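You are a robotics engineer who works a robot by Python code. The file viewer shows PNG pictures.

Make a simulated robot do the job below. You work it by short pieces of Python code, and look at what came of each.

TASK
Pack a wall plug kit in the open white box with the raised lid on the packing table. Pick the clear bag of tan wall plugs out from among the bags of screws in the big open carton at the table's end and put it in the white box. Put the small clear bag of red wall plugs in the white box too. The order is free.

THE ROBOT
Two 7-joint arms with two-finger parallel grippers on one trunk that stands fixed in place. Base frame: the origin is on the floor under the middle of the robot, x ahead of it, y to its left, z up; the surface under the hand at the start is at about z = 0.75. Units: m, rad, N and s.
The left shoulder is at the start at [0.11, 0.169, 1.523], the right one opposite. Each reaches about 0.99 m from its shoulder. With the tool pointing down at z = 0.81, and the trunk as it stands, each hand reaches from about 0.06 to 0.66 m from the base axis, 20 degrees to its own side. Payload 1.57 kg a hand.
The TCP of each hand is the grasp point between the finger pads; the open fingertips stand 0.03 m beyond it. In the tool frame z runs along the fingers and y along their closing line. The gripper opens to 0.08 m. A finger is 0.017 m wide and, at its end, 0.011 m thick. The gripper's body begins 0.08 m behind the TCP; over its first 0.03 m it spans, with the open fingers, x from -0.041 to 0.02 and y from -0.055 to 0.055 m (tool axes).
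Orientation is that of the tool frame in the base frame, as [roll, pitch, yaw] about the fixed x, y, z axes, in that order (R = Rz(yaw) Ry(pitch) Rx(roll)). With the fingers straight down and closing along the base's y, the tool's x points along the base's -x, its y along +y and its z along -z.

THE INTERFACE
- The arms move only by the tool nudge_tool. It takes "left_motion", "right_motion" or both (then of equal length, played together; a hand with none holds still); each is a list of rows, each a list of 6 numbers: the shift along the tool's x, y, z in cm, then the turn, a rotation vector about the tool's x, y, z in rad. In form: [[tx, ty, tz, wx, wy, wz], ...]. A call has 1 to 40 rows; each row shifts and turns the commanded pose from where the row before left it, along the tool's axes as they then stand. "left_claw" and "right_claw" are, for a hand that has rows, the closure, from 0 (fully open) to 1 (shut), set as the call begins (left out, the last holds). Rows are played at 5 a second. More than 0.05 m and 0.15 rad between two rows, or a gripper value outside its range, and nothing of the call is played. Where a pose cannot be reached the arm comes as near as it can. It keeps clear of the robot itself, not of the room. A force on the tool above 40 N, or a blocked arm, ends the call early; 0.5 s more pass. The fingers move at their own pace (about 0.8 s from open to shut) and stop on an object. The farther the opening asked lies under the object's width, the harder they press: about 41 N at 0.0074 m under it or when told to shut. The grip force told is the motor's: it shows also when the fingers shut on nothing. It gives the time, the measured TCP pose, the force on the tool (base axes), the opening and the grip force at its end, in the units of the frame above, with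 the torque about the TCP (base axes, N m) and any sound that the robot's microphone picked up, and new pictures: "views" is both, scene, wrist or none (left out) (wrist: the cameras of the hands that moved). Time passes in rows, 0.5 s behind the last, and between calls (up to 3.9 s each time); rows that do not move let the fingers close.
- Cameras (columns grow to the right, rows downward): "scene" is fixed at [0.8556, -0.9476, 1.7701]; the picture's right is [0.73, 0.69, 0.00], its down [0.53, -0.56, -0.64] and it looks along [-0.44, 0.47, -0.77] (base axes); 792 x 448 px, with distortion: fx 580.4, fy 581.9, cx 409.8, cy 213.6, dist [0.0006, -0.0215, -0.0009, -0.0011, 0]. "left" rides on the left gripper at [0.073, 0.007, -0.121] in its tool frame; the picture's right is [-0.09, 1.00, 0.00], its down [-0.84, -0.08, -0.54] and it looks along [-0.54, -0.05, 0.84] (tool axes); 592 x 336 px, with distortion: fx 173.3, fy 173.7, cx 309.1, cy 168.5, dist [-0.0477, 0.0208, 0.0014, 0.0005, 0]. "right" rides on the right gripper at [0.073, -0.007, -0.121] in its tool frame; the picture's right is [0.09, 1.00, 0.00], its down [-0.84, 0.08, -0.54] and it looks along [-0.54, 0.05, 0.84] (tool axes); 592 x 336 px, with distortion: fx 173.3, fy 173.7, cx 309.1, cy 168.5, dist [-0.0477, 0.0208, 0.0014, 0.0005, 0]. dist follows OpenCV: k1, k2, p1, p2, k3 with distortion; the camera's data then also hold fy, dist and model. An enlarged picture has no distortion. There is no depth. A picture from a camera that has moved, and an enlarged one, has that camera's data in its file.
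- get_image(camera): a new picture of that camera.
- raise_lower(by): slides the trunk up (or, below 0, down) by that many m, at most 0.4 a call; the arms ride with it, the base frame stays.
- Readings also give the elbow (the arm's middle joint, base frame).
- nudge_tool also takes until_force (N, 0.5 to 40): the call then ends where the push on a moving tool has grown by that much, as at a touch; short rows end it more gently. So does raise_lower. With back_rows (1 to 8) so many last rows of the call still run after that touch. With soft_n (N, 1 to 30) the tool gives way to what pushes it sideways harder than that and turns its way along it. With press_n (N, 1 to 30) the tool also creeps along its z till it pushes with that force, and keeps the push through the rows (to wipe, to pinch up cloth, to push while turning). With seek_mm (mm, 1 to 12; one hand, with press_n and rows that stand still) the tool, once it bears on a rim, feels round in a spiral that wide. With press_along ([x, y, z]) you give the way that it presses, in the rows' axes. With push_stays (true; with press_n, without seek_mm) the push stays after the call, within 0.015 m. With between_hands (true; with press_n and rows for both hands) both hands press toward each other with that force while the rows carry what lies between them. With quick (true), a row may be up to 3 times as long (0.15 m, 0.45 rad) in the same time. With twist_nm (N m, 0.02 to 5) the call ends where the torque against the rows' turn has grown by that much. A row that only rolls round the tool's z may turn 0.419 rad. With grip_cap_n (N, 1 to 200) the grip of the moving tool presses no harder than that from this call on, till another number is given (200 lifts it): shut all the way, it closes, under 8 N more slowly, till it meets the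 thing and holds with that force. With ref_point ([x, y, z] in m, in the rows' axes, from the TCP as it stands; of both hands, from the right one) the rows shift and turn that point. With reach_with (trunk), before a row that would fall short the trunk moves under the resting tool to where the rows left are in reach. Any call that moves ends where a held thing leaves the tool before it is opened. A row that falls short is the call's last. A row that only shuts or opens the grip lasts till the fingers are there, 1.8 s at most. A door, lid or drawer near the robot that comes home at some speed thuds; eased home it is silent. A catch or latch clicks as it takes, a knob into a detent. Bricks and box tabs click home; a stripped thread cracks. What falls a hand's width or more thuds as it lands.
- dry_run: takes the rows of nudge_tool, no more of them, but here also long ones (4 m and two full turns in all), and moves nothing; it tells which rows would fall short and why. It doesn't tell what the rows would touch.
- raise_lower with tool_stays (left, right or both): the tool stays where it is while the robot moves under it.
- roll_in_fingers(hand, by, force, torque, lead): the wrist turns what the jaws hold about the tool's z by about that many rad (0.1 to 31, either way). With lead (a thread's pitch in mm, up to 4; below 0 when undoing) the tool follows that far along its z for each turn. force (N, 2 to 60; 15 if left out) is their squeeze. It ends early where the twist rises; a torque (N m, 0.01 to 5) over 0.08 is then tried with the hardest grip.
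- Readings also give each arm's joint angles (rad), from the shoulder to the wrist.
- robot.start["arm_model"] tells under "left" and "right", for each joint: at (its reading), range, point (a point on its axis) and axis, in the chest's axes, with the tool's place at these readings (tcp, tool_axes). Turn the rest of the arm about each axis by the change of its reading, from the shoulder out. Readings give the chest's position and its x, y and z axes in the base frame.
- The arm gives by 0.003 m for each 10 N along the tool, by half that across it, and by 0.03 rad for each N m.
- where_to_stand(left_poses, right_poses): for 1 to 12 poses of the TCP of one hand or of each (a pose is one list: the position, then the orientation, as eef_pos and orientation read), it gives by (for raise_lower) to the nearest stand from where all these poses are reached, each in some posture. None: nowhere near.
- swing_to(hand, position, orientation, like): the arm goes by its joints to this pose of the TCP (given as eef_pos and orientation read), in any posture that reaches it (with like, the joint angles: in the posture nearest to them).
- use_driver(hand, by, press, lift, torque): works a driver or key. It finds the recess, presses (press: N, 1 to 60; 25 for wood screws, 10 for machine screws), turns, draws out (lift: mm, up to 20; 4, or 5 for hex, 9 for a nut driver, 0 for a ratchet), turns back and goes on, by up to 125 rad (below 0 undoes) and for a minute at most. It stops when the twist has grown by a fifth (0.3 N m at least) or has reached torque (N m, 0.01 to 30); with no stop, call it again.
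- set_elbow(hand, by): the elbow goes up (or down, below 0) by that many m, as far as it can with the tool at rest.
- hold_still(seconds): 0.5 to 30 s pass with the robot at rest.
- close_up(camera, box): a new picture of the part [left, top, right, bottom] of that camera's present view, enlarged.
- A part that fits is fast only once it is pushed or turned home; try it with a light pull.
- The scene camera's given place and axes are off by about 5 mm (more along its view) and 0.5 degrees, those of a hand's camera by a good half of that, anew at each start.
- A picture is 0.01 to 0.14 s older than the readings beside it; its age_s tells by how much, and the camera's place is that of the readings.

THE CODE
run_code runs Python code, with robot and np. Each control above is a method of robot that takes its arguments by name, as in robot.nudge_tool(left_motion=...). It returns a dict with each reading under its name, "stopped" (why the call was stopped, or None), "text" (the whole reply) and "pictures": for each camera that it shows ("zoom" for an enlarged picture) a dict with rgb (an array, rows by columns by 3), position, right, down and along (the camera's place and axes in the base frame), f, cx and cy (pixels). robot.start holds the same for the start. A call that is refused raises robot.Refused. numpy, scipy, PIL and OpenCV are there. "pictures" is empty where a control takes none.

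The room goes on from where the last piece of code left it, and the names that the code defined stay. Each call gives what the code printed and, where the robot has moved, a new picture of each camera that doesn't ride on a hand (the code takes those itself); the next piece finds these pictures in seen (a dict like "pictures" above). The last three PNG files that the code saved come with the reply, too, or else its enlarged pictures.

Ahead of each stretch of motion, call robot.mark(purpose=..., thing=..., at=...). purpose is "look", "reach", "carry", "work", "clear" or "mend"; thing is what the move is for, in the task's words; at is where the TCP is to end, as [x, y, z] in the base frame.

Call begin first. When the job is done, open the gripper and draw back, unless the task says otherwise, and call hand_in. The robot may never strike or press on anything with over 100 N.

Request:
begin()

```text
The code runs in /workdir/runs/start0.
t: 0.0
left_eef_pos: [0.6033, -0.0913, 1.2648]
left_orientation: [-3.141, -0.002, 3.141]
left_wrist_force: [-0.2, 0.5, 0.2]
left_moment: [-0.02, -0.02, -0.02]
left_width: 0.0801
left_finger_force: 0.1
left_joint angles: [0.26, 0.649, -0.464, 0.065, 0.339, -0.679, 0.791]
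left_elbow: [0.4658, 0.0464, 1.4868]
right_eef_pos: [0.4244, -0.5743, 1.054]
right_orientation: [-3.141, -0.002, -3.142]
right_wrist_force: [0.2, -0.4, 0.9]
right_moment: [-0.01, 0.01, 0.02]
right_width: 0.0798
right_finger_force: 0.1
right_joint angles: [0.152, 0.267, 0.635, 0.241, 0.857, -0.688, -0.819]
right_elbow: [0.2903, -0.4305, 1.2716]
trunk travel left (down, up): [-0.836, 0.054]
chest position: [0.0033, -0.0013, 1.4359]
chest axes: [[1.0, -0.0002, -0.0028], [0.0002, 1.0, 0.0014], [0.0028, -0.0014, 1.0]]
at 0 s; pictures: scene
```

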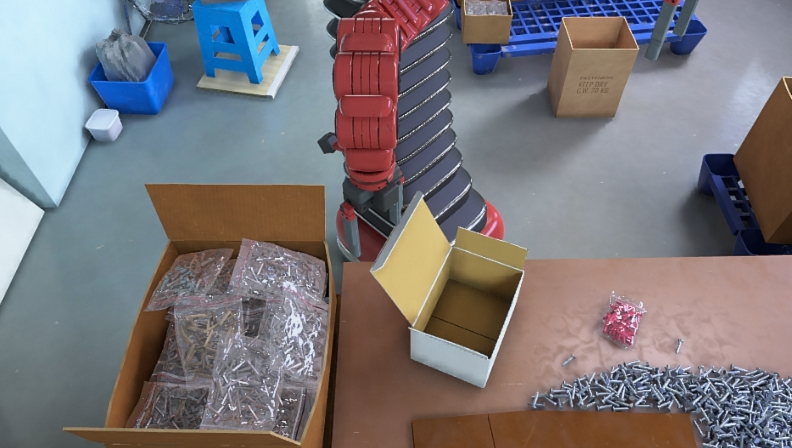

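```python
from PIL import Image
import json
print(robot.start.keys())
print(robot.start['arm_model'])
def save(p,name):
    Image.fromarray(p['rgb']).save(name)
sc=robot.get_image(camera='scene')['pictures']['scene']
print({k:v for k,v in sc.items() if k!='rgb'})
z1=robot.close_up(camera='scene',box=[100,215,350,448])['pictures']['zoom']; save(z1,'z1.png')
print({k:v for k,v in z1.items() if k!='rgb'}, z1['rgb'].shape)
L=robot.get_image(camera='left')['pictures']['left']; save(L,'L.png')
R=robot.get_image(camera='right')['pictures']['right']; save(R,'R.png')
print({k:v for k,v in L.items() if k!='rgb'})
print({k:v for k,v in R.items() if k!='rgb'})
```

```text
dict_keys(['stopped', 'text', 't', 'left_eef_pos', 'left_orientation', 'left_wrist_force', 'left_moment', 'left_width', 'left_finger_force', 'left_joint angles', 'left_elbow', 'right_eef_pos', 'right_orientation', 'right_wrist_force', 'right_moment', 'right_width', 'right_finger_force', 'right_joint angles', 'right_elbow', 'trunk travel left (down, up)', 'chest position', 'chest axes', 'pictures', 'arm_model'])
{'left': {'at': [0.2597, 0.64996, -0.46373, 0.06475, 0.3379, -0.67946, 0.79046], 'range': [[-2.46091, 2.46091], [-0.41888, 0.64577], [-0.62832, 0.62832], [-0.29671, 0.64577], [-2.86234, 2.86234], [-0.68068, 0.68068], [-3.00197, 3.00197]], 'point': [[0.1057, 0.1714, 0.0856], [0.1934, 0.1944, -0.0604], [0.2979, 0.1956, -0.0197], [0.4598, 0.0495, 0.0524], [0.4959, 0.013, 0.0786], [0.5954, -0.0873, 0.0469], [0.5957, -0.0874, -0.0131]], 'axis': [[-0.0028, 0.0014, 1.0], [0.7702, -2.8994, 0.0061], [-0.7208, -0.1876, 1.8562], [-2.2541, -3.0839, -1.1869], [-0.6264, 0.633, -0.4549], [-2.1306, -2.112, -0.0048], [-0.0044, 0.0022, 1.0]], 'slides': [False, False, False, False, False, False, False], 'tcp': [0.5964, -0.0878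, -0.1681], 'tool_axes': [[-1.0, -0.0007, -0.0044], [-0.0007, 1.0, -0.0022], [0.0044, -0.0022, -1.0]]}, 'right': {'at': [0.15237, 0.26721, 0.63582, 0.24103, 0.85696, -0.68714, -0.81786], 'range': [[-2.46091, 2.46091], [-0.41888, 0.64577], [-0.62832, 0.62832], [-0.29671, 0.64577], [-2.86234, 2.86234], [-0.68068, 0.68068], [-3.00197, 3.00197]], 'point': [[0.1057, -0.1673, 0.0861], [0.1503, -0.1743, -0.1039], [0.2191, -0.2196, -0.1759], [0.2864, -0.4306, -0.1616], [0.321, -0.4677, -0.1341], [0.4176, -0.5707, -0.1634], [0.418, -0.5708, -0.2234]], 'axis': [[0.0028, -0.0014, -1.0], [-0.4554, -2.9652, 0.0027], [-1.371, 0.2092, -1.4411], [-2.9008, -0.7452, 2.6514], [0.6002, -0.6427, 0.476], [-2.1894, -2.0509, -0.0083], [0.0059, -0.0022, -1.0]], 'slides': [False, False, False, False, False, False, False], 'tcp': [0.4189, -0.5712, -0.3784], 'tool_axes': [[-1.0, 0.0001, -0.0059], [0.0002, 1.0, -0.0022], [0.0059, -0.0022, -1.0]]}}
{'position': array([ 0.8556, -0.9476,  1.7701]), 'right': array([0.7256, 0.6881, 0.    ]), 'down': array([ 0.527 , -0.5558, -0.6429]), 'along': array([-0.4424,  0.4665, -0.7659]), 'f': 580.4, 'cx': 409.8, 'cy': 213.6, 'fy': 581.9, 'dist': array([ 0.0006, -0.0215, -0.0009, -0.0011,  0.    ]), 'model': 'radial', 'age_s': 0.113}
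{'position': array([ 0.8556, -0.9476,  1.7701]), 'right': array([0.7256, 0.6881, 0.    ]), 'down': array([ 0.527 , -0.5558, -0.6429]), 'along': array([-0.4424,  0.4665, -0.7659]), 'f': 1111.7, 'cx': 750.6, 'cy': -2.9, 'age_s': 0.113} (447, 792, 3)
{'position': array([ 0.5306, -0.0832,  1.3852]), 'right': array([ 9.280e-02,  9.957e-01, -1.000e-04]), 'down': array([ 0.8365, -0.0779,  0.5424]), 'along': array([ 0.54  , -0.0504, -0.8401]), 'f': 173.3, 'cx': 309.1, 'cy': 168.5, 'fy': 173.7, 'dist': array([-0.0477,  0.0208,  0.0014,  0.0005,  0.    ]), 'model': 'radial', 'age_s': 0.118}
{'position': array([ 0.3512, -0.5818,  1.175 ]), 'right': array([-9.080e-02,  9.959e-01,  8.000e-04]), 'down': array([0.8368, 0.0758, 0.5424]), 'along': array([ 0.54  ,  0.05  , -0.8402]), 'f': 173.3, 'cx': 309.1, 'cy': 168.5, 'fy': 173.7, 'dist': array([-0.0477,  0.0208,  0.0014,  0.0005,  0.    ]), 'model': 'radial', 'age_s': 0.123}
at 0 s; pictures: z1.png, L.png, R.png
```

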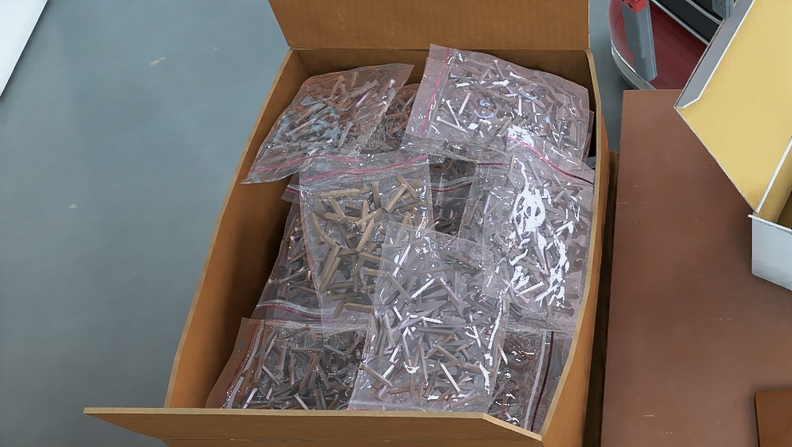

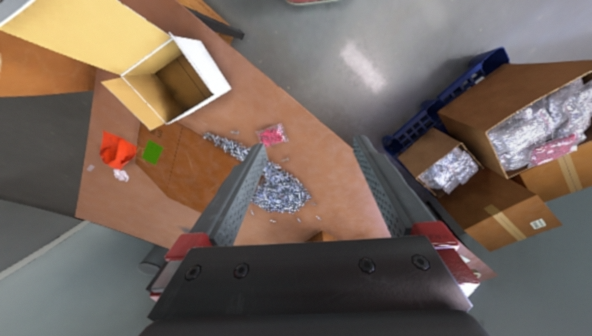

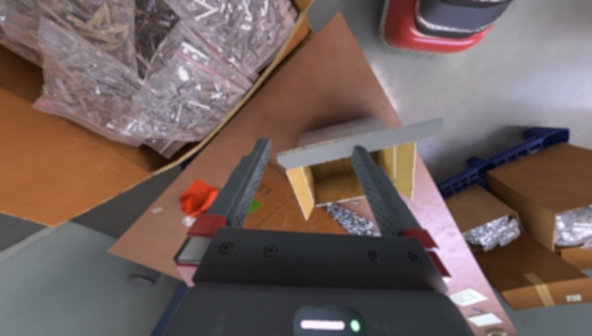

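```python
def cu(cam,box,name):
    p=robot.close_up(camera=cam,box=box)['pictures']['zoom']; save(p,name); return p
zs=cu('scene',[150,270,300,400],'zs.png')
zr=cu('right',[0,0,240,150],'zr.png')
zb=cu('scene',[355,180,555,400],'zb.png')
for p in (zs,zr,zb): print({k:v for k,v in p.items() if k!='rgb'}, p['rgb'].shape)
```

```text
{'position': array([ 0.8556, -0.9476,  1.7701]), 'right': array([0.7256, 0.6881, 0.    ]), 'down': array([ 0.527 , -0.5558, -0.6429]), 'along': array([-0.4424,  0.4665, -0.7659]), 'f': 1995.6, 'cx': 1031.5, 'cy': -193.6, 'age_s': 0.113} (447, 792, 3)
{'position': array([ 0.3512, -0.5818,  1.175 ]), 'right': array([-9.080e-02,  9.959e-01,  8.000e-04]), 'down': array([0.8368, 0.0758, 0.5424]), 'along': array([ 0.54  ,  0.05  , -0.8402]), 'f': 373.5, 'cx': 691.7, 'cy': 374.2, 'age_s': 0.123} (335, 592, 3)
{'position': array([ 0.8556, -0.9476,  1.7701]), 'right': array([0.7256, 0.6881, 0.    ]), 'down': array([ 0.527 , -0.5558, -0.6429]), 'along': array([-0.4424,  0.4665, -0.7659]), 'f': 1180.4, 'cx': 303.5, 'cy': 68.1, 'age_s': 0.113} (447, 792, 3)
at 0 s; pictures: zs.png, zr.png, zb.png
```

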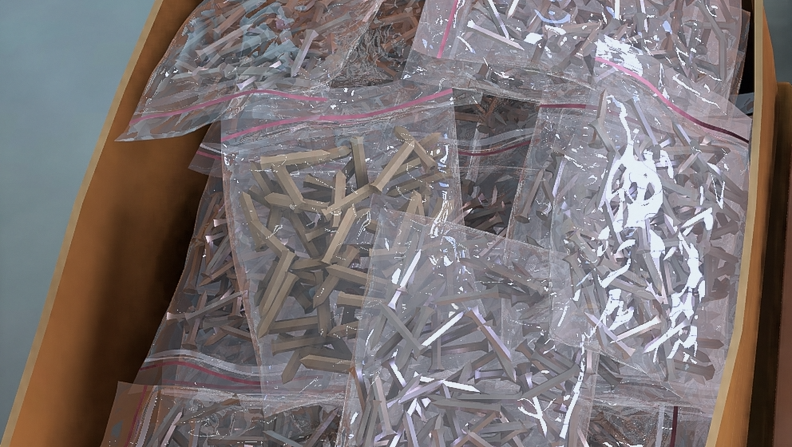

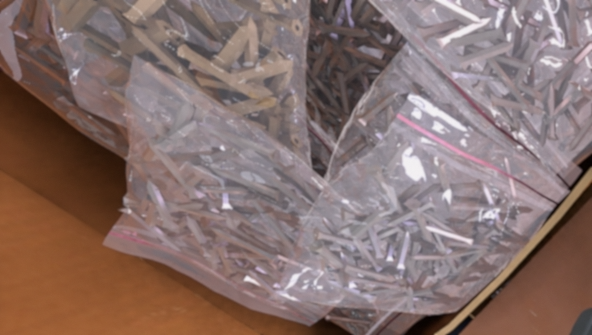

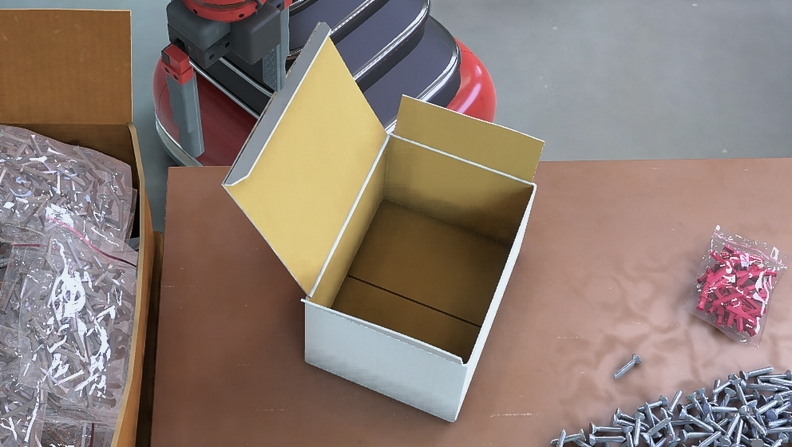

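```python
import cv2
from scipy.spatial.transform import Rotation as Rot
np.set_printoptions(precision=4,suppress=True)
def ray(p,u,v):
    fx=p['f']; fy=p.get('fy',fx)
    if 'dist' in p and p['dist'] is not None:
        K=np.array([[fx,0,p['cx']],[0,fy,p['cy']],[0,0,1.]])
        x,y=cv2.undistortPoints(np.array([[[u,v]]],float),K,np.array(p['dist'],float))[0,0]
    else:
        x=(u-p['cx'])/fx; y=(v-p['cy'])/fy
    d=np.array(p['along'])+x*np.array(p['right'])+y*np.array(p['down'])
    return np.array(p['position'],float), d/np.linalg.norm(d)
def onz(p,u,v,z):
    o,d=ray(p,u,v); return o+d*(z-o[2])/d[2]
def tri(*obs):
    A=np.zeros((3,3));b=np.zeros(3); rs=[]
    for p,u,v in obs:
        o,d=ray(p,u,v); M=np.eye(3)-np.outer(d,d); A+=M;b+=M@o; rs.append((o,M))
    X=np.linalg.solve(A,b)
    return X,[round(float(np.linalg.norm(M@(X-o))),4) for o,M in rs]
def proj(p,X):
    X=np.atleast_2d(X)-np.array(p['position'])
    c=np.stack([X@np.array(p['right']),X@np.array(p['down']),X@np.array(p['along'])],1)
    fx=p['f']; fy=p.get('fy',fx)
    K=np.array([[fx,0,p['cx']],[0,fy,p['cy']],[0,0,1.]])
    d=np.array(p.get('dist',np.zeros(5)),float)
    return cv2.projectPoints(c,np.zeros(3),np.zeros(3),K,d)[0][:,0]
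print('screwbag corner',tri((zs,370,208),(zr,134,57)))
print('table corner',tri((zb,168,167),(R,339,12)), onz(zb,168,167,0.75))
zl=cu('left',[0,0,250,140],'zl.png')
zrb=cu('right',[250,100,460,230],'zrb.png')
zlr=cu('left',[240,110,310,160],'zlr.png')
```

```text
screwbag corner (array([ 0.3411, -0.8317,  0.9625]), [0.0054, 0.0054])
table corner (array([ 0.2772, -0.5371,  0.7846]), [0.0008, 0.0008]) [ 0.2564 -0.5233  0.75  ]
at 0 s; pictures: zl.png, zrb.png, zlr.png
```

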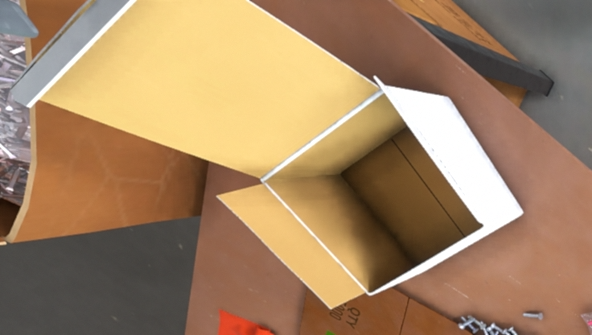

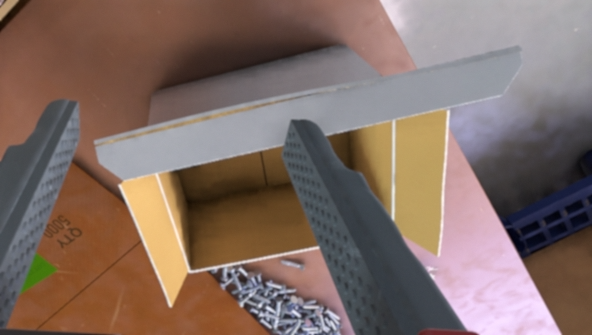

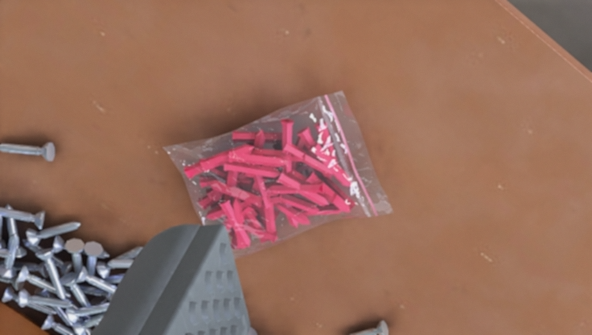

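```python
print('hinge far',tri((zb,388,135),(zl,383,92)))
print('hinge near',tri((zb,308,298),(zl,263,180)))
print('near right top',tri((zb,470,365),(zl,368,293)),tri((zb,470,365),(zl,368,293),(zrb,189,271)))
print('far right top',tri((zb,535,185),(zl,485,228)))
print('far flap 1',tri((zb,403,97),(zl,376,76)))
print('far flap 2',tri((zb,544,141),(zl,481,224)),tri((zb,544,141),(zrb,440,255)))
print('near flap 1',tri((zb,302,299),(zl,218,195)),tri((zb,302,299),(zrb,120,185)))
print('near flap 2',tri((zb,463,358),(zl,333,308)),tri((zb,463,358),(zrb,170,307)))
print('lid near top',tri((zb,224,184),(zl,30,104)),tri((zb,224,184),(zrb,96,142)))
print('lid far top',tri((zb,325,24),(zrb,520,47)))
zsr=cu('scene',[580,280,700,370],'zsr.png')
zsl=cu('scene',[500,300,720,430],'zsl.png')
```

```text
hinge far (array([ 0.4557, -0.4074,  0.8754]), [0.0021, 0.0021])
hinge near (array([ 0.5186, -0.5846,  0.8744]), [0.0017, 0.0017])
near right top (array([ 0.6549, -0.538 ,  0.8734]), [0.0001, 0.0001]) (array([ 0.6546, -0.5397,  0.8715]), [0.0024, 0.0006, 0.0025])
far right top (array([ 0.59  , -0.356 ,  0.8731]), [0.0026, 0.0026])
far flap 1 (array([ 0.4504, -0.3852,  0.9096]), [0.0002, 0.0002])
far flap 2 (array([ 0.5801, -0.3378,  0.9131]), [0.0033, 0.0033]) (array([ 0.5774, -0.3416,  0.9118]), [0.0031, 0.0031])
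near flap 1 (array([ 0.5291, -0.6042,  0.9124]), [0.0007, 0.0007]) (array([ 0.5291, -0.6058,  0.9149]), [0.0005, 0.0005])
near flap 2 (array([ 0.6576, -0.5554,  0.9142]), [0.0012, 0.0012]) (array([ 0.6563, -0.5579,  0.9145]), [0.0019, 0.0019])
lid near top (array([ 0.4526, -0.6082,  1.0003]), [0.0046, 0.0046]) (array([ 0.4477, -0.609 ,  1.0012]), [0.0005, 0.0005])
lid far top (array([ 0.39  , -0.4319,  0.9971]), [0.0043, 0.0043])
at 0 s; pictures: zsr.png, zsl.png
```

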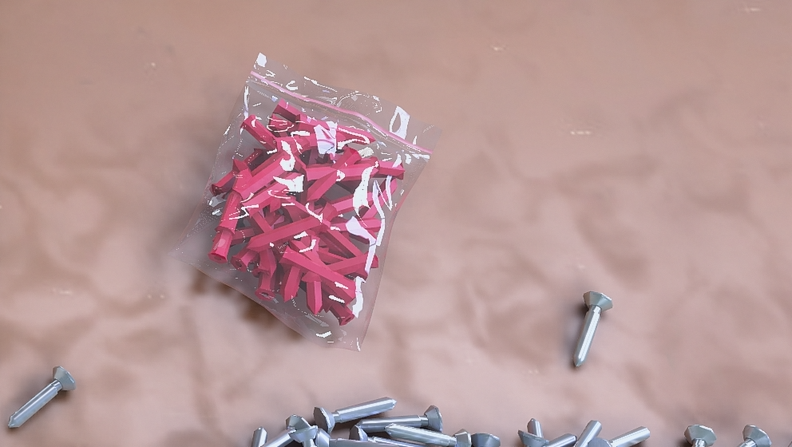

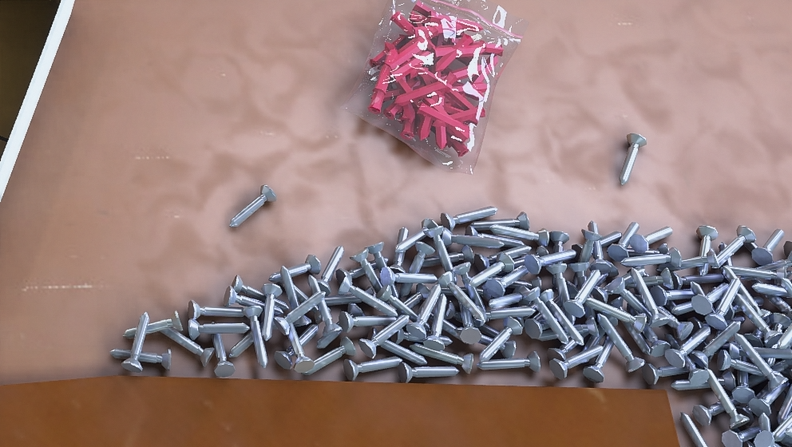

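```python
print('screw',tri((zsr,63,378),(zlr,48,151)),tri((zsr,11,425),(zlr,-3,149)))
print('screw2',tri((zsr,598,300),(zlr,383,329)))
print('red zipL',tri((zsr,251,73),(zlr,326,95)))
print('red zipR',tri((zsr,431,155),(zlr,376,216)))
print('red topL',tri((zsr,259,53),(zlr,342,91)))
print('red topR',tri((zsr,440,127),(zlr,393,212)))
print('red botL',tri((zsr,172,253),(zlr,164,147)))
print('red botR',onz(zsr,360,350,0.765))
print('red plug',tri((zsr,218,256),(zlr,189,173)))
zs2=cu('scene',[165,285,260,385],'zs2.png')
zr2=cu('right',[0,0,160,90],'zr2.png')
zs3=cu('scene',[190,325,300,435],'zs3.png')
```

```text
screw (array([ 0.7403, -0.3763,  0.7643]), [0.0027, 0.0027]) (array([ 0.7367, -0.4054,  0.7632]), [0.0027, 0.0027])
screw2 (array([ 0.8725, -0.2052,  0.7645]), [0.0033, 0.0033])
red zipL (array([ 0.7215, -0.2116,  0.769 ]), [0.0026, 0.0026])
red zipR (array([ 0.7942, -0.1961,  0.7702]), [0.0032, 0.0032])
red topL (array([ 0.7193, -0.2022,  0.7709]), [0.0029, 0.0029])
red topR (array([ 0.7907, -0.1851,  0.7744]), [0.0033, 0.0033])
red botL (array([ 0.7421, -0.307 ,  0.7717]), [0.0021, 0.0021])
red botR [ 0.8138 -0.2902  0.765 ]
red plug (array([ 0.7568, -0.2965,  0.7738]), [0.0031, 0.0031])
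at 0 s; pictures: zs2.png, zr2.png, zs3.png
```

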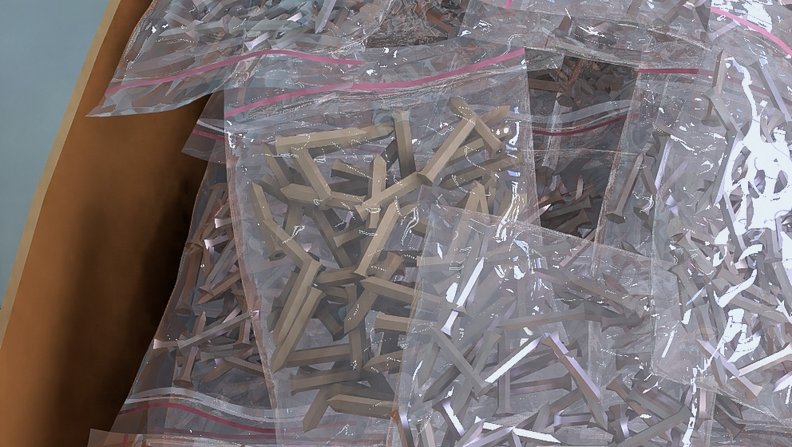

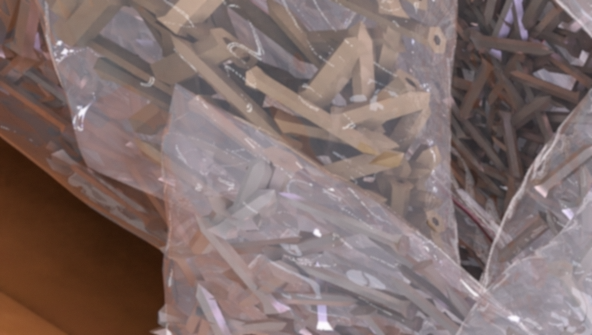

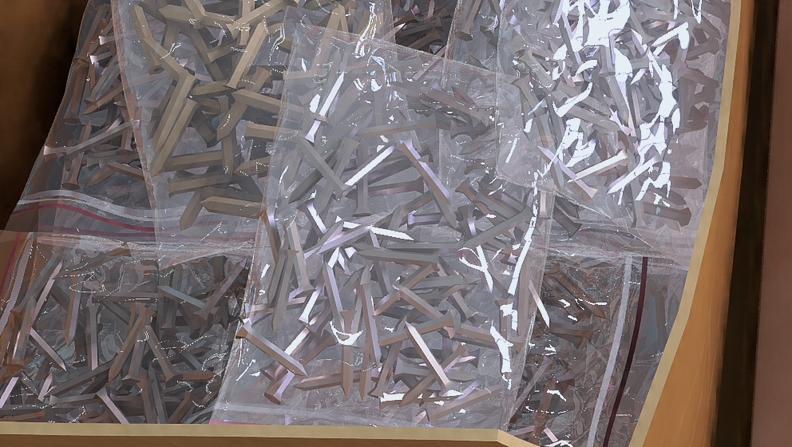

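```python
print('screwbag corner',tri((zs2,421,186),(zr2,177,86)))
print('tan bottom-left corner',tri((zs3,160,263),(zr2,88,168)),tri((zs3,157,300),(zr2,88,168)))
print('screwbag zip left corner',tri((zs3,213,422),(zr,104,245)))
print('right bag zip end',tri((zs,596,59),(zr,398,116)),tri((zs,749,143),(zr,557,203)))
print('right bag corner',tri((zs,600,36),(zr,409,94)))
# epipolar check picture
im=cv2.resize(zr2['rgb'],None,fx=2,fy=2,interpolation=cv2.INTER_CUBIC).copy()
pts={'A':(421,186),'B':(360,273),'C':(397,201),'D':(378,156),'E':(480,182),'F':(276,372),'G':(316,264),'H':(457,99)}
for k,(u,v) in pts.items():
    P=np.array([onz(zs2,u,v,z) for z in np.arange(0.80,1.001,0.02)])
    q=proj(zr2,P)*2
    for i in range(len(q)):
        if i: cv2.line(im,tuple(q[i-1].astype(int)),tuple(q[i].astype(int)),(0,255,0),1)
        cv2.putText(im,k+'%d'%(80+2*i),tuple(q[i].astype(int)),0,0.4,(255,255,0),1)
Image.fromarray(im).save('epi.png')
zr3=cu('right',[0,0,330,240],'zr3.png')
```

```text
screwbag corner (array([ 0.3401, -0.8273,  0.9668]), [0.0064, 0.0064])
tan bottom-left corner (array([ 0.3668, -0.9166,  0.9265]), [0.0038, 0.0038]) (array([ 0.3698, -0.9261,  0.9172]), [0.0008, 0.0008])
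screwbag zip left corner (array([ 0.4384, -0.9364,  0.941 ]), [0.0035, 0.0035])
right bag zip end (array([ 0.3549, -0.7148,  0.9719]), [0.0024, 0.0024]) (array([ 0.3993, -0.6712,  0.8944]), [0.0009, 0.0009])
right bag corner (array([ 0.3466, -0.7061,  0.9735]), [0.0019, 0.0019])
at 0 s; pictures: epi.png, zr3.png
```

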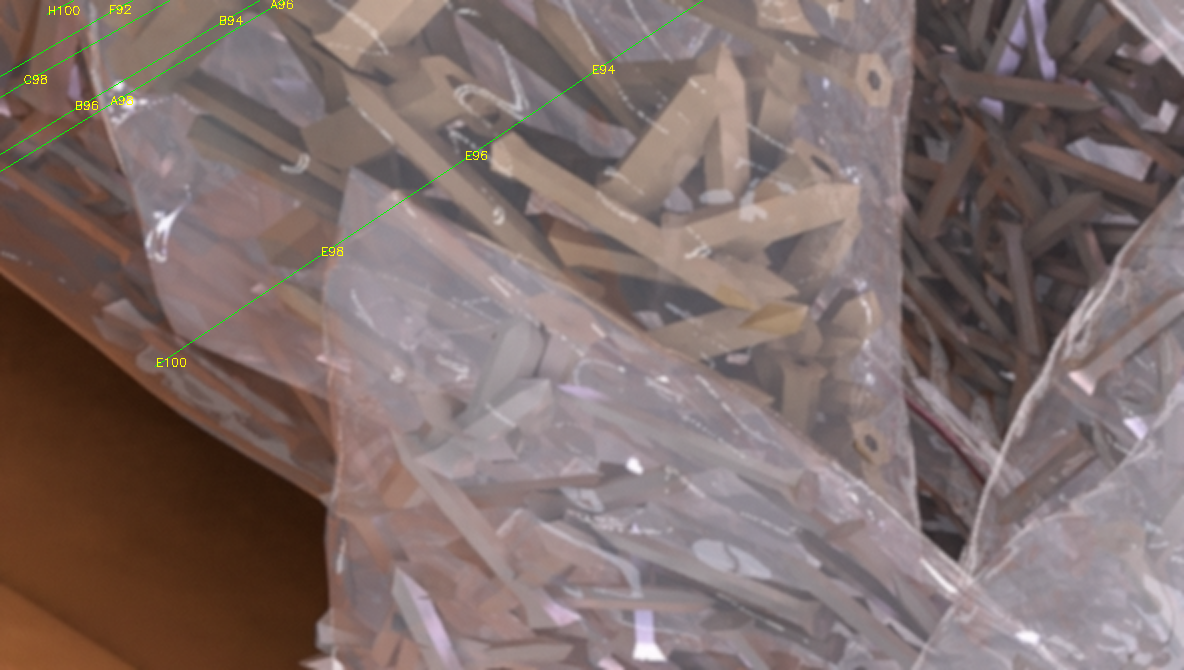

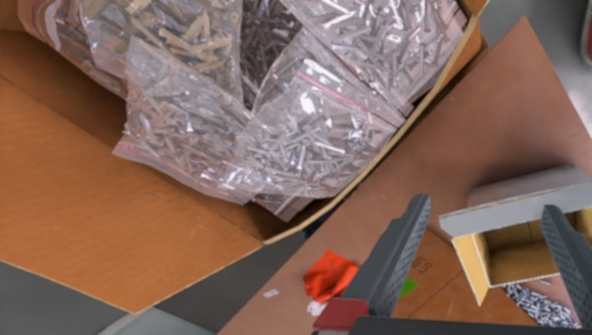

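```python
print('near flap R corner',tri((z1,486,416),(zr3,135,313)))
print('near hinge R corner',tri((z1,542,437),(zr3,263,243)))
print('far hinge R corner',tri((z1,589,52),(zr3,476,17)))
for nm,(u,v) in dict(farL=(291,49),nearL=(165,430),farR=(589,52),nearR=(542,437)).items():
    print(nm,onz(z1,u,v,0.90))
def Rof(r,h): return Rot.from_euler('xyz',r[h+'_orientation']).as_matrix()
r=robot.start
pr=np.array(r['right_eef_pos']); Rr=Rof(r,'right')
zf=cu('scene',[320,170,420,270],'zf.png')
im=zf['rgb'].copy()
for s in (-1,1):
  for yy in (0.04,0.051):
    for xx in (-0.0085,0.0085):
        q=proj(zf,pr+Rr@np.array([xx,s*yy,0.03]))[0]; cv2.circle(im,tuple(q.astype(int)),2,(0,255,0),-1)
Image.fromarray(im).save('zf.png')
zf2=cu('right',[200,110,420,235],'zf2.png')
im=zf2['rgb'].copy()
for s in (-1,1):
  for yy in (0.04,0.051):
    for xx in (-0.0085,0.0085):
        q=proj(zf2,pr+Rr@np.array([xx,s*yy,0.03]))[0]; cv2.circle(im,tuple(q.astype(int)),2,(0,255,0),-1)
Image.fromarray(im).save('zf2.png')
for nm,(u,v) in dict(TL=(226,75),TR=(524,38),zipL=(226,115),zipR=(523,53),C=(380,240)).items():
    print(nm,onz(zs2,u,v,0.94))
print('BL',onz(zs3,157,300,0.917))
```

```text
near flap R corner (array([ 0.5524, -0.879 ,  1.0345]), [0.0008, 0.0008])
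near hinge R corner (array([ 0.5494, -0.8498,  0.9242]), [0.0007, 0.0007])
far hinge R corner (array([ 0.3085, -0.5912,  0.9328]), [0.0008, 0.0008])
farL [ 0.0709 -0.777   0.9   ]
nearL [ 0.3253 -1.0438  0.9   ]
farR [ 0.2863 -0.5778  0.9   ]
nearR [ 0.5401 -0.8474  0.9   ]
TL [ 0.2243 -0.8484  0.94  ]
TR [ 0.2912 -0.7628  0.94  ]
zipL [ 0.2392 -0.8577  0.94  ]
zipR [ 0.2963 -0.7669  0.94  ]
C [ 0.3232 -0.8478  0.94  ]
BL [ 0.3689 -0.9264  0.917 ]
at 0 s; pictures: zf.png, zf2.png
```

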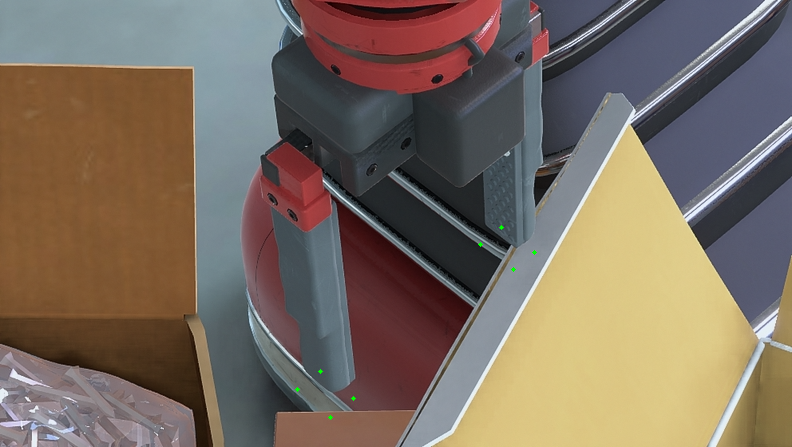

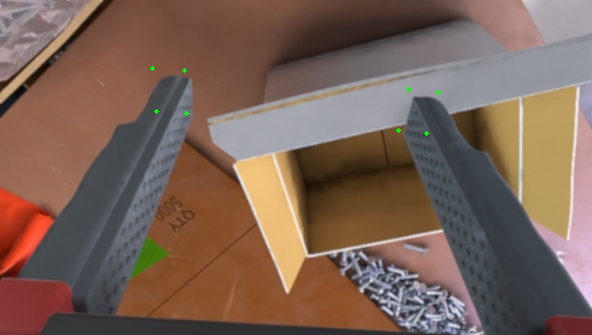

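```python
from scipy.spatial.transform import Slerp
from scipy.interpolate import PchipInterpolator, CubicSpline
state=dict(robot.start)
def pose(h): return np.array(state[h+'_eef_pos'],float), Rof(state,h)
R0=np.diag([-1.,1,-1])
def Rdown(deg): return Rot.from_euler('z',deg,degrees=True).as_matrix()@R0
def plan(h,wps,step=0.03,astep=0.11,ease=True,start=None,n=None):
    p0,Rr0=start if start is not None else pose(h)
    P=[p0]+[np.array(w[0],float) for w in wps]
    Rs=[Rr0]
    for w in wps: Rs.append(w[1] if w[1] is not None else Rs[-1])
    d=[max(np.linalg.norm(P[i+1]-P[i])/step,Rot.from_matrix(Rs[i].T@Rs[i+1]).magnitude()/astep,1e-3) for i in range(len(wps))]
    s=np.r_[0,np.cumsum(d)]
    f=PchipInterpolator(s,np.array(P)); sl=Slerp(s,Rot.from_matrix(Rs))
    N=n or int(np.ceil(s[-1]))+(2 if ease else 0)
    w=np.ones(N)
    if ease and N>=4: w[0]=w[-1]=0.35; w[1]=w[-2]=0.75
    ss=np.clip(np.cumsum(w)/w.sum()*s[-1],0,s[-1])
    rows=[];pp,RR=p0,Rr0
    for t in ss:
        p=f(t);Rn=sl(t).as_matrix()
        rows.append([*(RR.T@(p-pp)*100),*Rot.from_matrix(RR.T@Rn).as_rotvec()]); pp,RR=p,Rn
    return [[float(x) for x in r] for r in rows]
def show(r,h):
    print('t',r['t'],'stopped',r['stopped'])
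    for k in ('eef_pos','orientation','wrist_force','moment','width','finger_force','joint angles','elbow'): print(' ',k,r.get(h+'_'+k))
    print('  chest',r.get('chest position'))
    for l in r['text'].split('\n'):
        if 'sound' in l.lower() or 'short' in l.lower(): print(l)
def go(h,rows,claw=None,**kw):
    a={h+'_motion':rows}
    if claw is not None: a[h+'_claw']=claw
    r=robot.nudge_tool(**a,**kw); state.update(r); show(r,h); return r
def dry(h,rows):
    r=robot.dry_run(**{h+'_motion':rows}); print(r['text']); return r
rows=plan('right',[([0.30,-0.83,1.07],Rdown(-28)),([0.30,-0.83,0.94],None),([0.28,-0.81,1.18],None),([0.555,-0.47,1.18],Rdown(-70)),([0.555,-0.47,0.82],None)],step=0.05,astep=0.15,ease=False)
print(len(rows)); dry('right',rows)
def PP(p,R): return [*p,*Rot.from_matrix(R).as_euler('xyz')]
print(robot.where_to_stand(left_poses=[PP([0.768,-0.25,0.785],Rdown(-77))])['text'])
print(robot.where_to_stand(right_poses=[PP([0.768,-0.25,0.785],Rdown(-77))])['text'])
print(onz(sc,325,185,1.04),onz(sc,146,184,1.04))
```

```text
30
right hand would fall short: row 3, 4, 5, 6, 7, 8, 9, 10, 11, 12, 13, 14, 15, 16, 30 (row 3: the arm can't take that pose from this posture; short by 0.02 m and 0.035 rad; the last pose is in reach with the trunk moved by -0.05 m; with reach_with the robot looks for a place from which the rows are in reach)
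by: None
by: None
[ 0.2847 -0.5565  1.04  ] [ 0.0605 -0.7662  1.04  ]
at 0 s; pictures: scene
```

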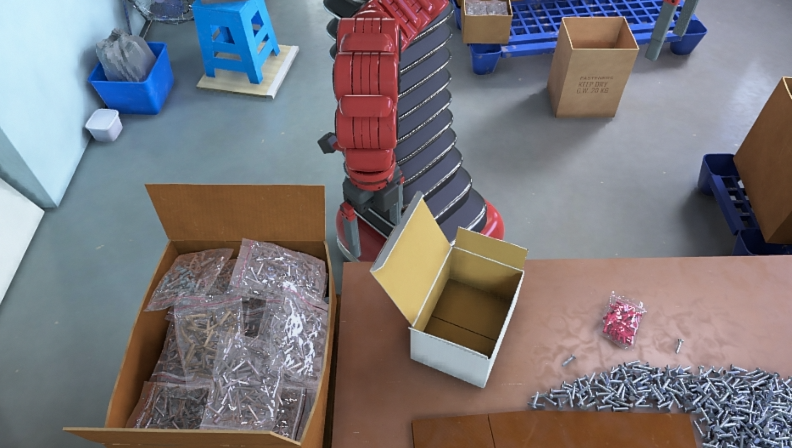

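```python
from scipy.optimize import least_squares
AM=robot.start['arm_model']
def fk(h,q,dz=0,chest=None):
    m=AM[h]; R=np.eye(3); t=np.zeros(3); pts=[]
    for i in range(7):
        p=np.array(m['point'][i]); a=np.array(m['axis'][i]); Ri=Rot.from_rotvec(a*(q[i]-m['at'][i])).as_matrix()
        pts.append(R@p+t)
        t=R@(p-Ri@p)+t; R=R@Ri
    tcp=R@np.array(m['tcp'])+t; Rt=R@np.array(m['tool_axes']).T
    C=np.array(robot.start['chest axes']).T; c=(np.array(robot.start['chest position'])+[0,0,dz]) if chest is None else np.array(chest)
    return C@tcp+c, C@Rt, np.array([C@p+c for p in pts])
def ik(h,p,R,dz=0,q0=None):
    m=AM[h]; rg=np.array(m['range']); q0=np.clip(np.array(q0 if q0 is not None else state[h+'_joint angles']),rg[:,0]+1e-3,rg[:,1]-1e-3)
    def f(q):
        a,B,_=fk(h,q,dz); return np.r_[a-p,0.2*Rot.from_matrix(B@R.T).as_rotvec(),0.002*(q-q0)]
    s=least_squares(f,q0,bounds=(rg[:,0],rg[:,1])); return s.x,np.linalg.norm(s.fun[:6])
for h in ('left','right'):
    a,B,pts=fk(h,state[h+'_joint angles']); print(a,np.linalg.norm(np.diff(np.vstack([pts,a]),axis=0),axis=1))
SH={'left':np.array([0.11,0.169]),'right':np.array([0.11,-0.169])}
def Rlean(yaw,lean,az):
    # fingers point down and lean toward azimuth az
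    ax=np.array([np.sin(np.radians(az)),-np.cos(np.radians(az)),0])
    return Rot.from_rotvec(ax*np.radians(lean)).as_matrix()@Rdown(yaw)
for h,p,yaw in (('right',[0.30,-0.83,0.94],-28),('right',[0.30,-0.83,1.12],-28),('right',[0.768,-0.25,0.785],13),('left',[0.768,-0.25,0.785],13),('right',[0.555,-0.47,0.81],-70),('left',[0.555,-0.47,0.83],-70)):
    d=np.array(p[:2])-SH[h]; az=np.degrees(np.arctan2(d[1],d[0])); print(h,p,'az',az,'dist',np.linalg.norm(d))
    for lean in (0,10,15,20,25,30,40,50):
        print('  lean',lean,[round(ik(h,np.array(p),Rlean(yaw,lean,az),dz)[1],3) for dz in (0,-0.05,-0.1,-0.15,-0.2,-0.3,-0.4)])
```

```text
[ 0.599  -0.0896  1.2652] [0.1719 0.1122 0.2297 0.0576 0.1448 0.06   0.155 ]
[ 0.4211 -0.571   1.0549] [0.1953 0.1094 0.2219 0.0577 0.1442 0.06   0.155 ]
right [0.3, -0.83, 0.94] az -73.96305909287405 dist 0.6877652215691049
  lean 0 [np.float64(0.109), np.float64(0.099), np.float64(0.092), np.float64(0.088), np.float64(0.087), np.float64(0.095), np.float64(0.113)]
  lean 10 [np.float64(0.087), np.float64(0.076), np.float64(0.068), np.float64(0.063), np.float64(0.062), np.float64(0.069), np.float64(0.087)]
  lean 15 [np.float64(0.077), np.float64(0.065), np.float64(0.056), np.float64(0.051), np.float64(0.05), np.float64(0.057), np.float64(0.075)]
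  lean 20 [np.float64(0.067), np.float64(0.054), np.float64(0.045), np.float64(0.04), np.float64(0.038), np.float64(0.044), np.float64(0.062)]
  lean 25 [np.float64(0.058), np.float64(0.044), np.float64(0.034), np.float64(0.028), np.float64(0.026), np.float64(0.032), np.float64(0.05)]
  lean 30 [np.float64(0.049), np.float64(0.034), np.float64(0.023), np.float64(0.017), np.float64(0.014), np.float64(0.019), np.float64(0.037)]
  lean 40 [np.float64(0.034), np.float64(0.016), np.float64(0.004), np.float64(0.0), np.float64(0.0), np.float64(0.0), np.float64(0.012)]
  lean 50 [np.float64(0.024), np.float64(0.003), np.float64(0.0), np.float64(0.0), np.float64(0.0), np.float64(0.0), np.float64(0.0)]
right [0.3, -0.83, 1.12] az -73.96305909287405 dist 0.6877652215691049
  lean 0 [np.float64(0.087), np.float64(0.088), np.float64(0.092), np.float64(0.099), np.float64(0.108), np.float64(0.135), np.float64(0.17)]
  lean 10 [np.float64(0.062), np.float64(0.063), np.float64(0.067), np.float64(0.074), np.float64(0.083), np.float64(0.109), np.float64(0.145)]
  lean 15 [np.float64(0.05), np.float64(0.051), np.float64(0.054), np.float64(0.061), np.float64(0.07), np.float64(0.097), np.float64(0.132)]
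  lean 20 [np.float64(0.038), np.float64(0.038), np.float64(0.042), np.float64(0.048), np.float64(0.058), np.float64(0.084), np.float64(0.119)]
  lean 25 [np.float64(0.026), np.float64(0.026), np.float64(0.03), np.float64(0.036), np.float64(0.045), np.float64(0.071), np.float64(0.107)]
  lean 30 [np.float64(0.015), np.float64(0.014), np.float64(0.017), np.float64(0.024), np.float64(0.033), np.float64(0.059), np.float64(0.094)]
  lean 40 [np.float64(0.0), np.float64(0.0), np.float64(0.0), np.float64(0.0), np.float64(0.008), np.float64(0.034), np.float64(0.069)]
  lean 50 [np.float64(0.0), np.float64(0.0), np.float64(0.0), np.float64(0.0), np.float64(0.0), np.float64(0.009), np.float64(0.045)]
right [0.768, -0.25, 0.785] az -7.017821376661342 dist 0.6629668166658117
  lean 0 [np.float64(0.146), np.float64(0.125), np.float64(0.107), np.float64(0.093), np.float64(0.082), np.float64(0.071), np.float64(0.072)]
  lean 10 [np.float64(0.129), np.float64(0.106), np.float64(0.086), np.float64(0.071), np.float64(0.059), np.float64(0.046), np.float64(0.047)]
  lean 15 [np.float64(0.121), np.float64(0.097), np.float64(0.076), np.float64(0.06), np.float64(0.047), np.float64(0.034), np.float64(0.034)]
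  lean 20 [np.float64(0.114), np.float64(0.089), np.float64(0.067), np.float64(0.05), np.float64(0.037), np.float64(0.022), np.float64(0.022)]
  lean 25 [np.float64(0.108), np.float64(0.081), np.float64(0.059), np.float64(0.04), np.float64(0.026), np.float64(0.01), np.float64(0.01)]
  lean 30 [np.float64(0.103), np.float64(0.075), np.float64(0.051), np.float64(0.031), np.float64(0.016), np.float64(0.0), np.float64(0.0)]
  lean 40 [np.float64(0.096), np.float64(0.066), np.float64(0.039), np.float64(0.016), np.float64(0.0), np.float64(0.0), np.float64(0.0)]
  lean 50 [np.float64(0.094), np.float64(0.062), np.float64(0.032), np.float64(0.006), np.float64(0.0), np.float64(0.0), np.float64(0.0)]
left [0.768, -0.25, 0.785] az -32.488092038518786 dist 0.7800801240898271
  lean 0 [np.float64(0.205), np.float64(0.182), np.float64(0.162), np.float64(0.145), np.float64(0.131), np.float64(0.114), np.float64(0.109)]
  lean 10 [np.float64(0.19), np.float64(0.165), np.float64(0.143), np.float64(0.125), np.float64(0.11), np.float64(0.091), np.float64(0.085)]
  lean 15 [np.float64(0.184), np.float64(0.158), np.float64(0.135), np.float64(0.116), np.float64(0.1), np.float64(0.079), np.float64(0.073)]
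  lean 20 [np.float64(0.178), np.float64(0.151), np.float64(0.127), np.float64(0.107), np.float64(0.09), np.float64(0.068), np.float64(0.061)]
  lean 25 [np.float64(0.173), np.float64(0.145), np.float64(0.12), np.float64(0.099), np.float64(0.081), np.float64(0.058), np.float64(0.049)]
  lean 30 [np.float64(0.169), np.float64(0.14), np.float64(0.114), np.float64(0.092), np.float64(0.073), np.float64(0.048), np.float64(0.038)]
  lean 40 [np.float64(0.163), np.float64(0.133), np.float64(0.105), np.float64(0.08), np.float64(0.059), np.float64(0.029), np.float64(0.016)]
  lean 50 [np.float64(0.161), np.float64(0.129), np.float64(0.1), np.float64(0.073), np.float64(0.049), np.float64(0.014), np.float64(0.0)]
right [0.555, -0.47, 0.81] az -34.074597185564286 dist 0.5372392390732457
  lean 0 [np.float64(0.049), np.float64(0.029), np.float64(0.013), np.float64(0.001), np.float64(0.0), np.float64(0.0), np.float64(0.0)]
  lean 10 [np.float64(0.028), np.float64(0.006), np.float64(0.0), np.float64(0.0), np.float64(0.0), np.float64(0.0), np.float64(0.0)]
  lean 15 [np.float64(0.019), np.float64(0.0), np.float64(0.0), np.float64(0.0), np.float64(0.0), np.float64(0.0), np.float64(0.0)]
  lean 20 [np.float64(0.01), np.float64(0.0), np.float64(0.0), np.float64(0.0), np.float64(0.0), np.float64(0.0), np.float64(0.002)]
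  lean 25 [np.float64(0.002), np.float64(0.0), np.float64(0.0), np.float64(0.0), np.float64(0.0), np.float64(0.0), np.float64(0.014)]
  lean 30 [np.float64(0.0), np.float64(0.0), np.float64(0.0), np.float64(0.0), np.float64(0.0), np.float64(0.0), np.float64(0.025)]
  lean 40 [np.float64(0.001), np.float64(0.0), np.float64(0.0), np.float64(0.0), np.float64(0.017), np.float64(0.0), np.float64(0.003)]
  lean 50 [np.float64(0.0), np.float64(0.0), np.float64(0.0), np.float64(0.007), np.float64(0.035), np.float64(0.0), np.float64(0.0)]
left [0.555, -0.47, 0.83] az -55.14662265854314 dist 0.7786822201642979
  lean 0 [np.float64(0.183), np.float64(0.162), np.float64(0.145), np.float64(0.131), np.float64(0.121), np.float64(0.109), np.float64(0.11)]
  lean 10 [np.float64(0.166), np.float64(0.144), np.float64(0.126), np.float64(0.11), np.float64(0.099), np.float64(0.085), np.float64(0.085)]
  lean 15 [np.float64(0.159), np.float64(0.136), np.float64(0.116), np.float64(0.1), np.float64(0.088), np.float64(0.074), np.float64(0.073)]
  lean 20 [np.float64(0.152), np.float64(0.128), np.float64(0.108), np.float64(0.091), np.float64(0.078), np.float64(0.062), np.float64(0.061)]
  lean 25 [np.float64(0.147), np.float64(0.122), np.float64(0.1), np.float64(0.082), np.float64(0.068), np.float64(0.051), np.float64(0.049)]
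  lean 30 [np.float64(0.142), np.float64(0.116), np.float64(0.093), np.float64(0.074), np.float64(0.059), np.float64(0.04), np.float64(0.037)]
  lean 40 [np.float64(0.134), np.float64(0.106), np.float64(0.081), np.float64(0.06), np.float64(0.042), np.float64(0.02), np.float64(0.015)]
  lean 50 [np.float64(0.131), np.float64(0.102), np.float64(0.075), np.float64(0.05), np.float64(0.03), np.float64(0.003), np.float64(0.0)]
at 0 s; pictures: none, as the robot has not moved
```

```python
def wts(h,poses):
    r=robot.where_to_stand(**{h+'_poses':[[float(x) for x in PP(p,R)] for p,R in poses]}); return r.get('by',r['text'])
for h,p,yaw in (('right',[0.30,-0.83,0.94],-28),('right',[0.30,-0.83,0.94],16),('right',[0.27,-0.81,0.94],-28),('right',[0.30,-0.83,1.12],-28),('right',[0.768,-0.25,0.785],13),('right',[0.768,-0.25,0.785],-77),('left',[0.768,-0.25,0.785],-77),('right',[0.555,-0.47,0.81],-70),('left',[0.555,-0.47,0.85],-70)):
    d=np.array(p[:2])-SH[h]; az=np.degrees(np.arctan2(d[1],d[0])); 
    print(h,p,yaw,[(lean,wts(h,[(p,Rlean(yaw,lean,az))])) for lean in (0,10,15,20,25,30,35,40,50)])
```

```text
right [0.3, -0.83, 0.94] -28 [(0, None), (10, None), (15, None), (20, -0.3), (25, -0.3), (30, -0.2), (35, -0.2), (40, -0.2), (50, -0.2)]
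right [0.3, -0.83, 0.94] 16 [(0, None), (10, None), (15, None), (20, -0.3), (25, -0.3), (30, -0.2), (35, -0.2), (40, -0.2), (50, -0.2)]
right [0.27, -0.81, 0.94] -28 [(0, None), (10, -0.2), (15, -0.3), (20, -0.2), (25, -0.2), (30, -0.2), (35, -0.1), (40, -0.1), (50, -0.1)]
right [0.3, -0.83, 1.12] -28 [(0, None), (10, None), (15, None), (20, -0.1), (25, -0.1), (30, 0.0), (35, 0.0), (40, 0.0), (50, 0.0)]
right [0.768, -0.25, 0.785] 13 [(0, None), (10, -0.4), (15, -0.4), (20, -0.4), (25, -0.3), (30, -0.3), (35, -0.3), (40, -0.3), (50, -0.3)]
right [0.768, -0.25, 0.785] -77 [(0, None), (10, -0.4), (15, -0.4), (20, -0.4), (25, -0.3), (30, -0.3), (35, -0.3), (40, -0.3), (50, -0.3)]
left [0.768, -0.25, 0.785] -77 [(0, None), (10, None), (15, None), (20, None), (25, None), (30, None), (35, None), (40, -0.4), (50, -0.6)]
right [0.555, -0.47, 0.81] -70 [(0, -0.2), (10, -0.2), (15, -0.2), (20, -0.1), (25, -0.1), (30, -0.1), (35, -0.1), (40, -0.1), (50, -0.1)]
left [0.555, -0.47, 0.85] -70 [(0, None), (10, None), (15, None), (20, None), (25, None), (30, None), (35, None), (40, -0.4), (50, -0.5)]
at 0 s; pictures: scene
```

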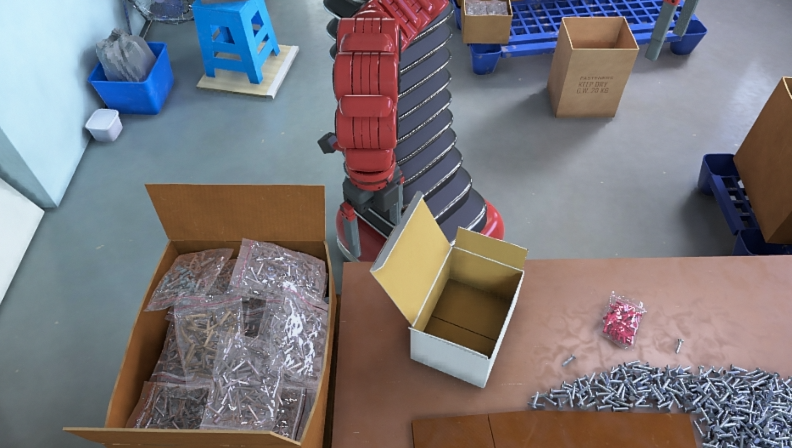

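```python
LSEG=0.0576
def build(h):
    m=AM[h]; H=[]
    P=[np.array(p) for p in m['point']]; A=[np.array(a) for a in m['axis']]; n=[int(round(np.linalg.norm(a))) for a in A]; U=[a/np.linalg.norm(a) for a in A]
    d=np.array(m['tool_axes'])[2]
    out=[]
    for i in range(6,-1,-1):
        if n[i]==1: out.append((i,P[i],U[i])); continue
        p=P[i].copy()
        for k in range(n[i]):
            out.append((i,p.copy(),U[i]))
            d=Rot.from_rotvec(-U[i]*m['at'][i]).apply(d); p=p-LSEG*d
        print(h,i,'gap to previous',p-P[i-1],d)
    return out[::-1]
HM={h:build(h) for h in ('left','right')}
def fk(h,q,dz=0,chest=None):
    m=AM[h]; R=np.eye(3); t=np.zeros(3); pts=[]
    for i,p,a in HM[h]:
        Ri=cv2.Rodrigues(a*(q[i]-m['at'][i]))[0]
        pts.append(R@p+t); t=R@(p-Ri@p)+t; R=R@Ri
    tcp=R@np.array(m['tcp'])+t; Rt=R@np.array(m['tool_axes']).T
    C=np.array(robot.start['chest axes']).T; c=(np.array(robot.start['chest position'])+[0,0,dz]) if chest is None else np.array(chest)
    return C@tcp+c, C@Rt, np.array([C@p+c for p in pts])
for h,p,yaw in (('right',[0.31,-0.835,0.945],-28),('right',[0.29,-0.79,1.06],-28),('right',[0.30,-0.76,1.17],-28),('right',[0.555,-0.47,1.17],-70),('right',[0.555,-0.47,0.81],-70),('right',[0.768,-0.25,0.785],-77)):
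    d=np.array(p[:2])-SH[h]; az=np.degrees(np.arctan2(d[1],d[0])); print(h,p,'az',az)
    for lean in (0,10,15,20,25,30,40):
        print('  lean',lean,np.array([round(ik(h,np.array(p),Rlean(yaw,lean,az),dz)[1],3) for dz in (0,-0.1,-0.15,-0.2,-0.25,-0.3,-0.35,-0.4)]))
a=onz(z1,85,411,1.0345); b=onz(z1,486,416,1.0345); print(a,b,np.linalg.norm(a-b))
for z in (1.04,1.06,1.08):
    a=onz(sc,146,184,z); b=onz(sc,325,185,z); print(a,b,np.linalg.norm(a-b))
```

```text
left 5 gap to previous [-0.002   0.002  -0.0014] [ 0.6264 -0.633   0.4549]
left 3 gap to previous [-0.0001  0.0001  0.    ] [ 0.7435 -0.6299  0.2247]
left 2 gap to previous [0.     0.     0.0001] [0.8969 0.239  0.3721]
left 1 gap to previous [ 0.0001 -0.     -0.0273] [ 0.0026 -0.0015 -1.    ]
right 5 gap to previous [-0.0019  0.002  -0.0015] [ 0.6003 -0.6427  0.4762]
right 3 gap to previous [-0.0001  0.0002 -0.0001] [ 0.0651 -0.977  -0.2033]
right 2 gap to previous [-0.0001 -0.0001  0.    ] [ 0.7124 -0.11   -0.6932]
right 1 gap to previous [ 0.0001 -0.     -0.0274] [ 0.0031 -0.0013 -1.    ]
right [0.31, -0.835, 0.945] az -73.28497180510729
  lean 0 [0.069 0.053 0.049 0.047 0.048 0.052 0.058 0.067]
  lean 10 [0.044 0.026 0.022 0.02  0.021 0.024 0.03  0.04 ]
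  lean 15 [0.032 0.013 0.009 0.007 0.007 0.011 0.017 0.026]
  lean 20 [0.021 0.001 0.    0.    0.    0.    0.003 0.012]
  lean 25 [0.009 0.    0.    0.    0.    0.    0.    0.   ]
  lean 30 [0. 0. 0. 0. 0. 0. 0. 0.]
  lean 40 [0. 0. 0. 0. 0. 0. 0. 0.]
right [0.29, -0.79, 1.06] az -73.83550084774309
  lean 0 [0.02  0.017 0.019 0.024 0.031 0.045 0.069 0.096]
  lean 10 [0.    0.    0.    0.    0.004 0.016 0.04  0.067]
  lean 15 [0.    0.    0.    0.    0.    0.002 0.025 0.052]
  lean 20 [0.    0.    0.    0.    0.    0.    0.011 0.038]
  lean 25 [0.    0.    0.    0.    0.    0.    0.    0.024]
  lean 30 [0.   0.   0.   0.   0.   0.   0.   0.01]
  lean 40 [0. 0. 0. 0. 0. 0. 0. 0.]
right [0.3, -0.76, 1.17] az -72.1779729663264
  lean 0 [0.001 0.009 0.02  0.049 0.078 0.105 0.13  0.154]
  lean 10 [0.    0.    0.    0.023 0.051 0.077 0.101 0.125]
  lean 15 [0.    0.    0.    0.01  0.037 0.063 0.087 0.111]
  lean 20 [0.    0.    0.    0.    0.024 0.049 0.073 0.096]
  lean 25 [0.    0.    0.    0.    0.01  0.035 0.059 0.082]
  lean 30 [0.    0.    0.    0.    0.    0.021 0.045 0.067]
  lean 40 [0.    0.    0.    0.    0.    0.    0.017 0.039]
right [0.555, -0.47, 1.17] az -34.074597185564286
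  lean 0 [0.    0.009 0.039 0.066 0.091 0.115 0.137 0.159]
  lean 10 [0.023 0.008 0.016 0.11  0.127 0.145 0.164 0.183]
  lean 15 [0.035 0.06  0.078 0.095 0.113 0.131 0.149 0.168]
  lean 20 [0.007 0.045 0.063 0.08  0.098 0.116 0.134 0.153]
  lean 25 [0.    0.031 0.049 0.066 0.083 0.101 0.12  0.138]
  lean 30 [0.    0.017 0.034 0.051 0.069 0.087 0.105 0.123]
  lean 40 [0.    0.    0.007 0.023 0.04  0.058 0.075 0.094]
right [0.555, -0.47, 0.81] az -34.074597185564286
  lean 0 [0.011 0.    0.    0.    0.    0.    0.    0.   ]
  lean 10 [0.    0.    0.    0.    0.    0.006 0.023 0.052]
  lean 15 [0.    0.    0.    0.    0.    0.    0.035 0.032]
  lean 20 [0.    0.    0.    0.    0.    0.    0.003 0.023]
  lean 25 [0.    0.    0.    0.    0.    0.    0.    0.009]
  lean 30 [0. 0. 0. 0. 0. 0. 0. 0.]
  lean 40 [0. 0. 0. 0. 0. 0. 0. 0.]
right [0.768, -0.25, 0.785] az -7.017821376661342
  lean 0 [0.1   0.064 0.051 0.04  0.033 0.029 0.027 0.028]
  lean 10 [0.079 0.04  0.025 0.015 0.007 0.002 0.    0.001]
  lean 15 [0.07  0.028 0.013 0.002 0.    0.    0.    0.   ]
  lean 20 [0.061 0.017 0.001 0.    0.    0.    0.    0.   ]
  lean 25 [0.054 0.007 0.    0.    0.    0.    0.    0.   ]
  lean 30 [0.047 0.    0.    0.    0.    0.    0.    0.   ]
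  lean 40 [0.038 0.    0.    0.    0.    0.    0.    0.   ]
[ 0.3576 -1.0591  1.0345] [ 0.5517 -0.8795  1.0345] 0.2644656011368024
[ 0.0605 -0.7662  1.04  ] [ 0.2847 -0.5565  1.04  ] 0.306984255361559
[ 0.0823 -0.7712  1.06  ] [ 0.3003 -0.5673  1.06  ] 0.2985748797866636
[ 0.104  -0.7762  1.08  ] [ 0.316 -0.578  1.08 ] 0.290165504211768
at 0 s; pictures: none, as the robot has not moved
```

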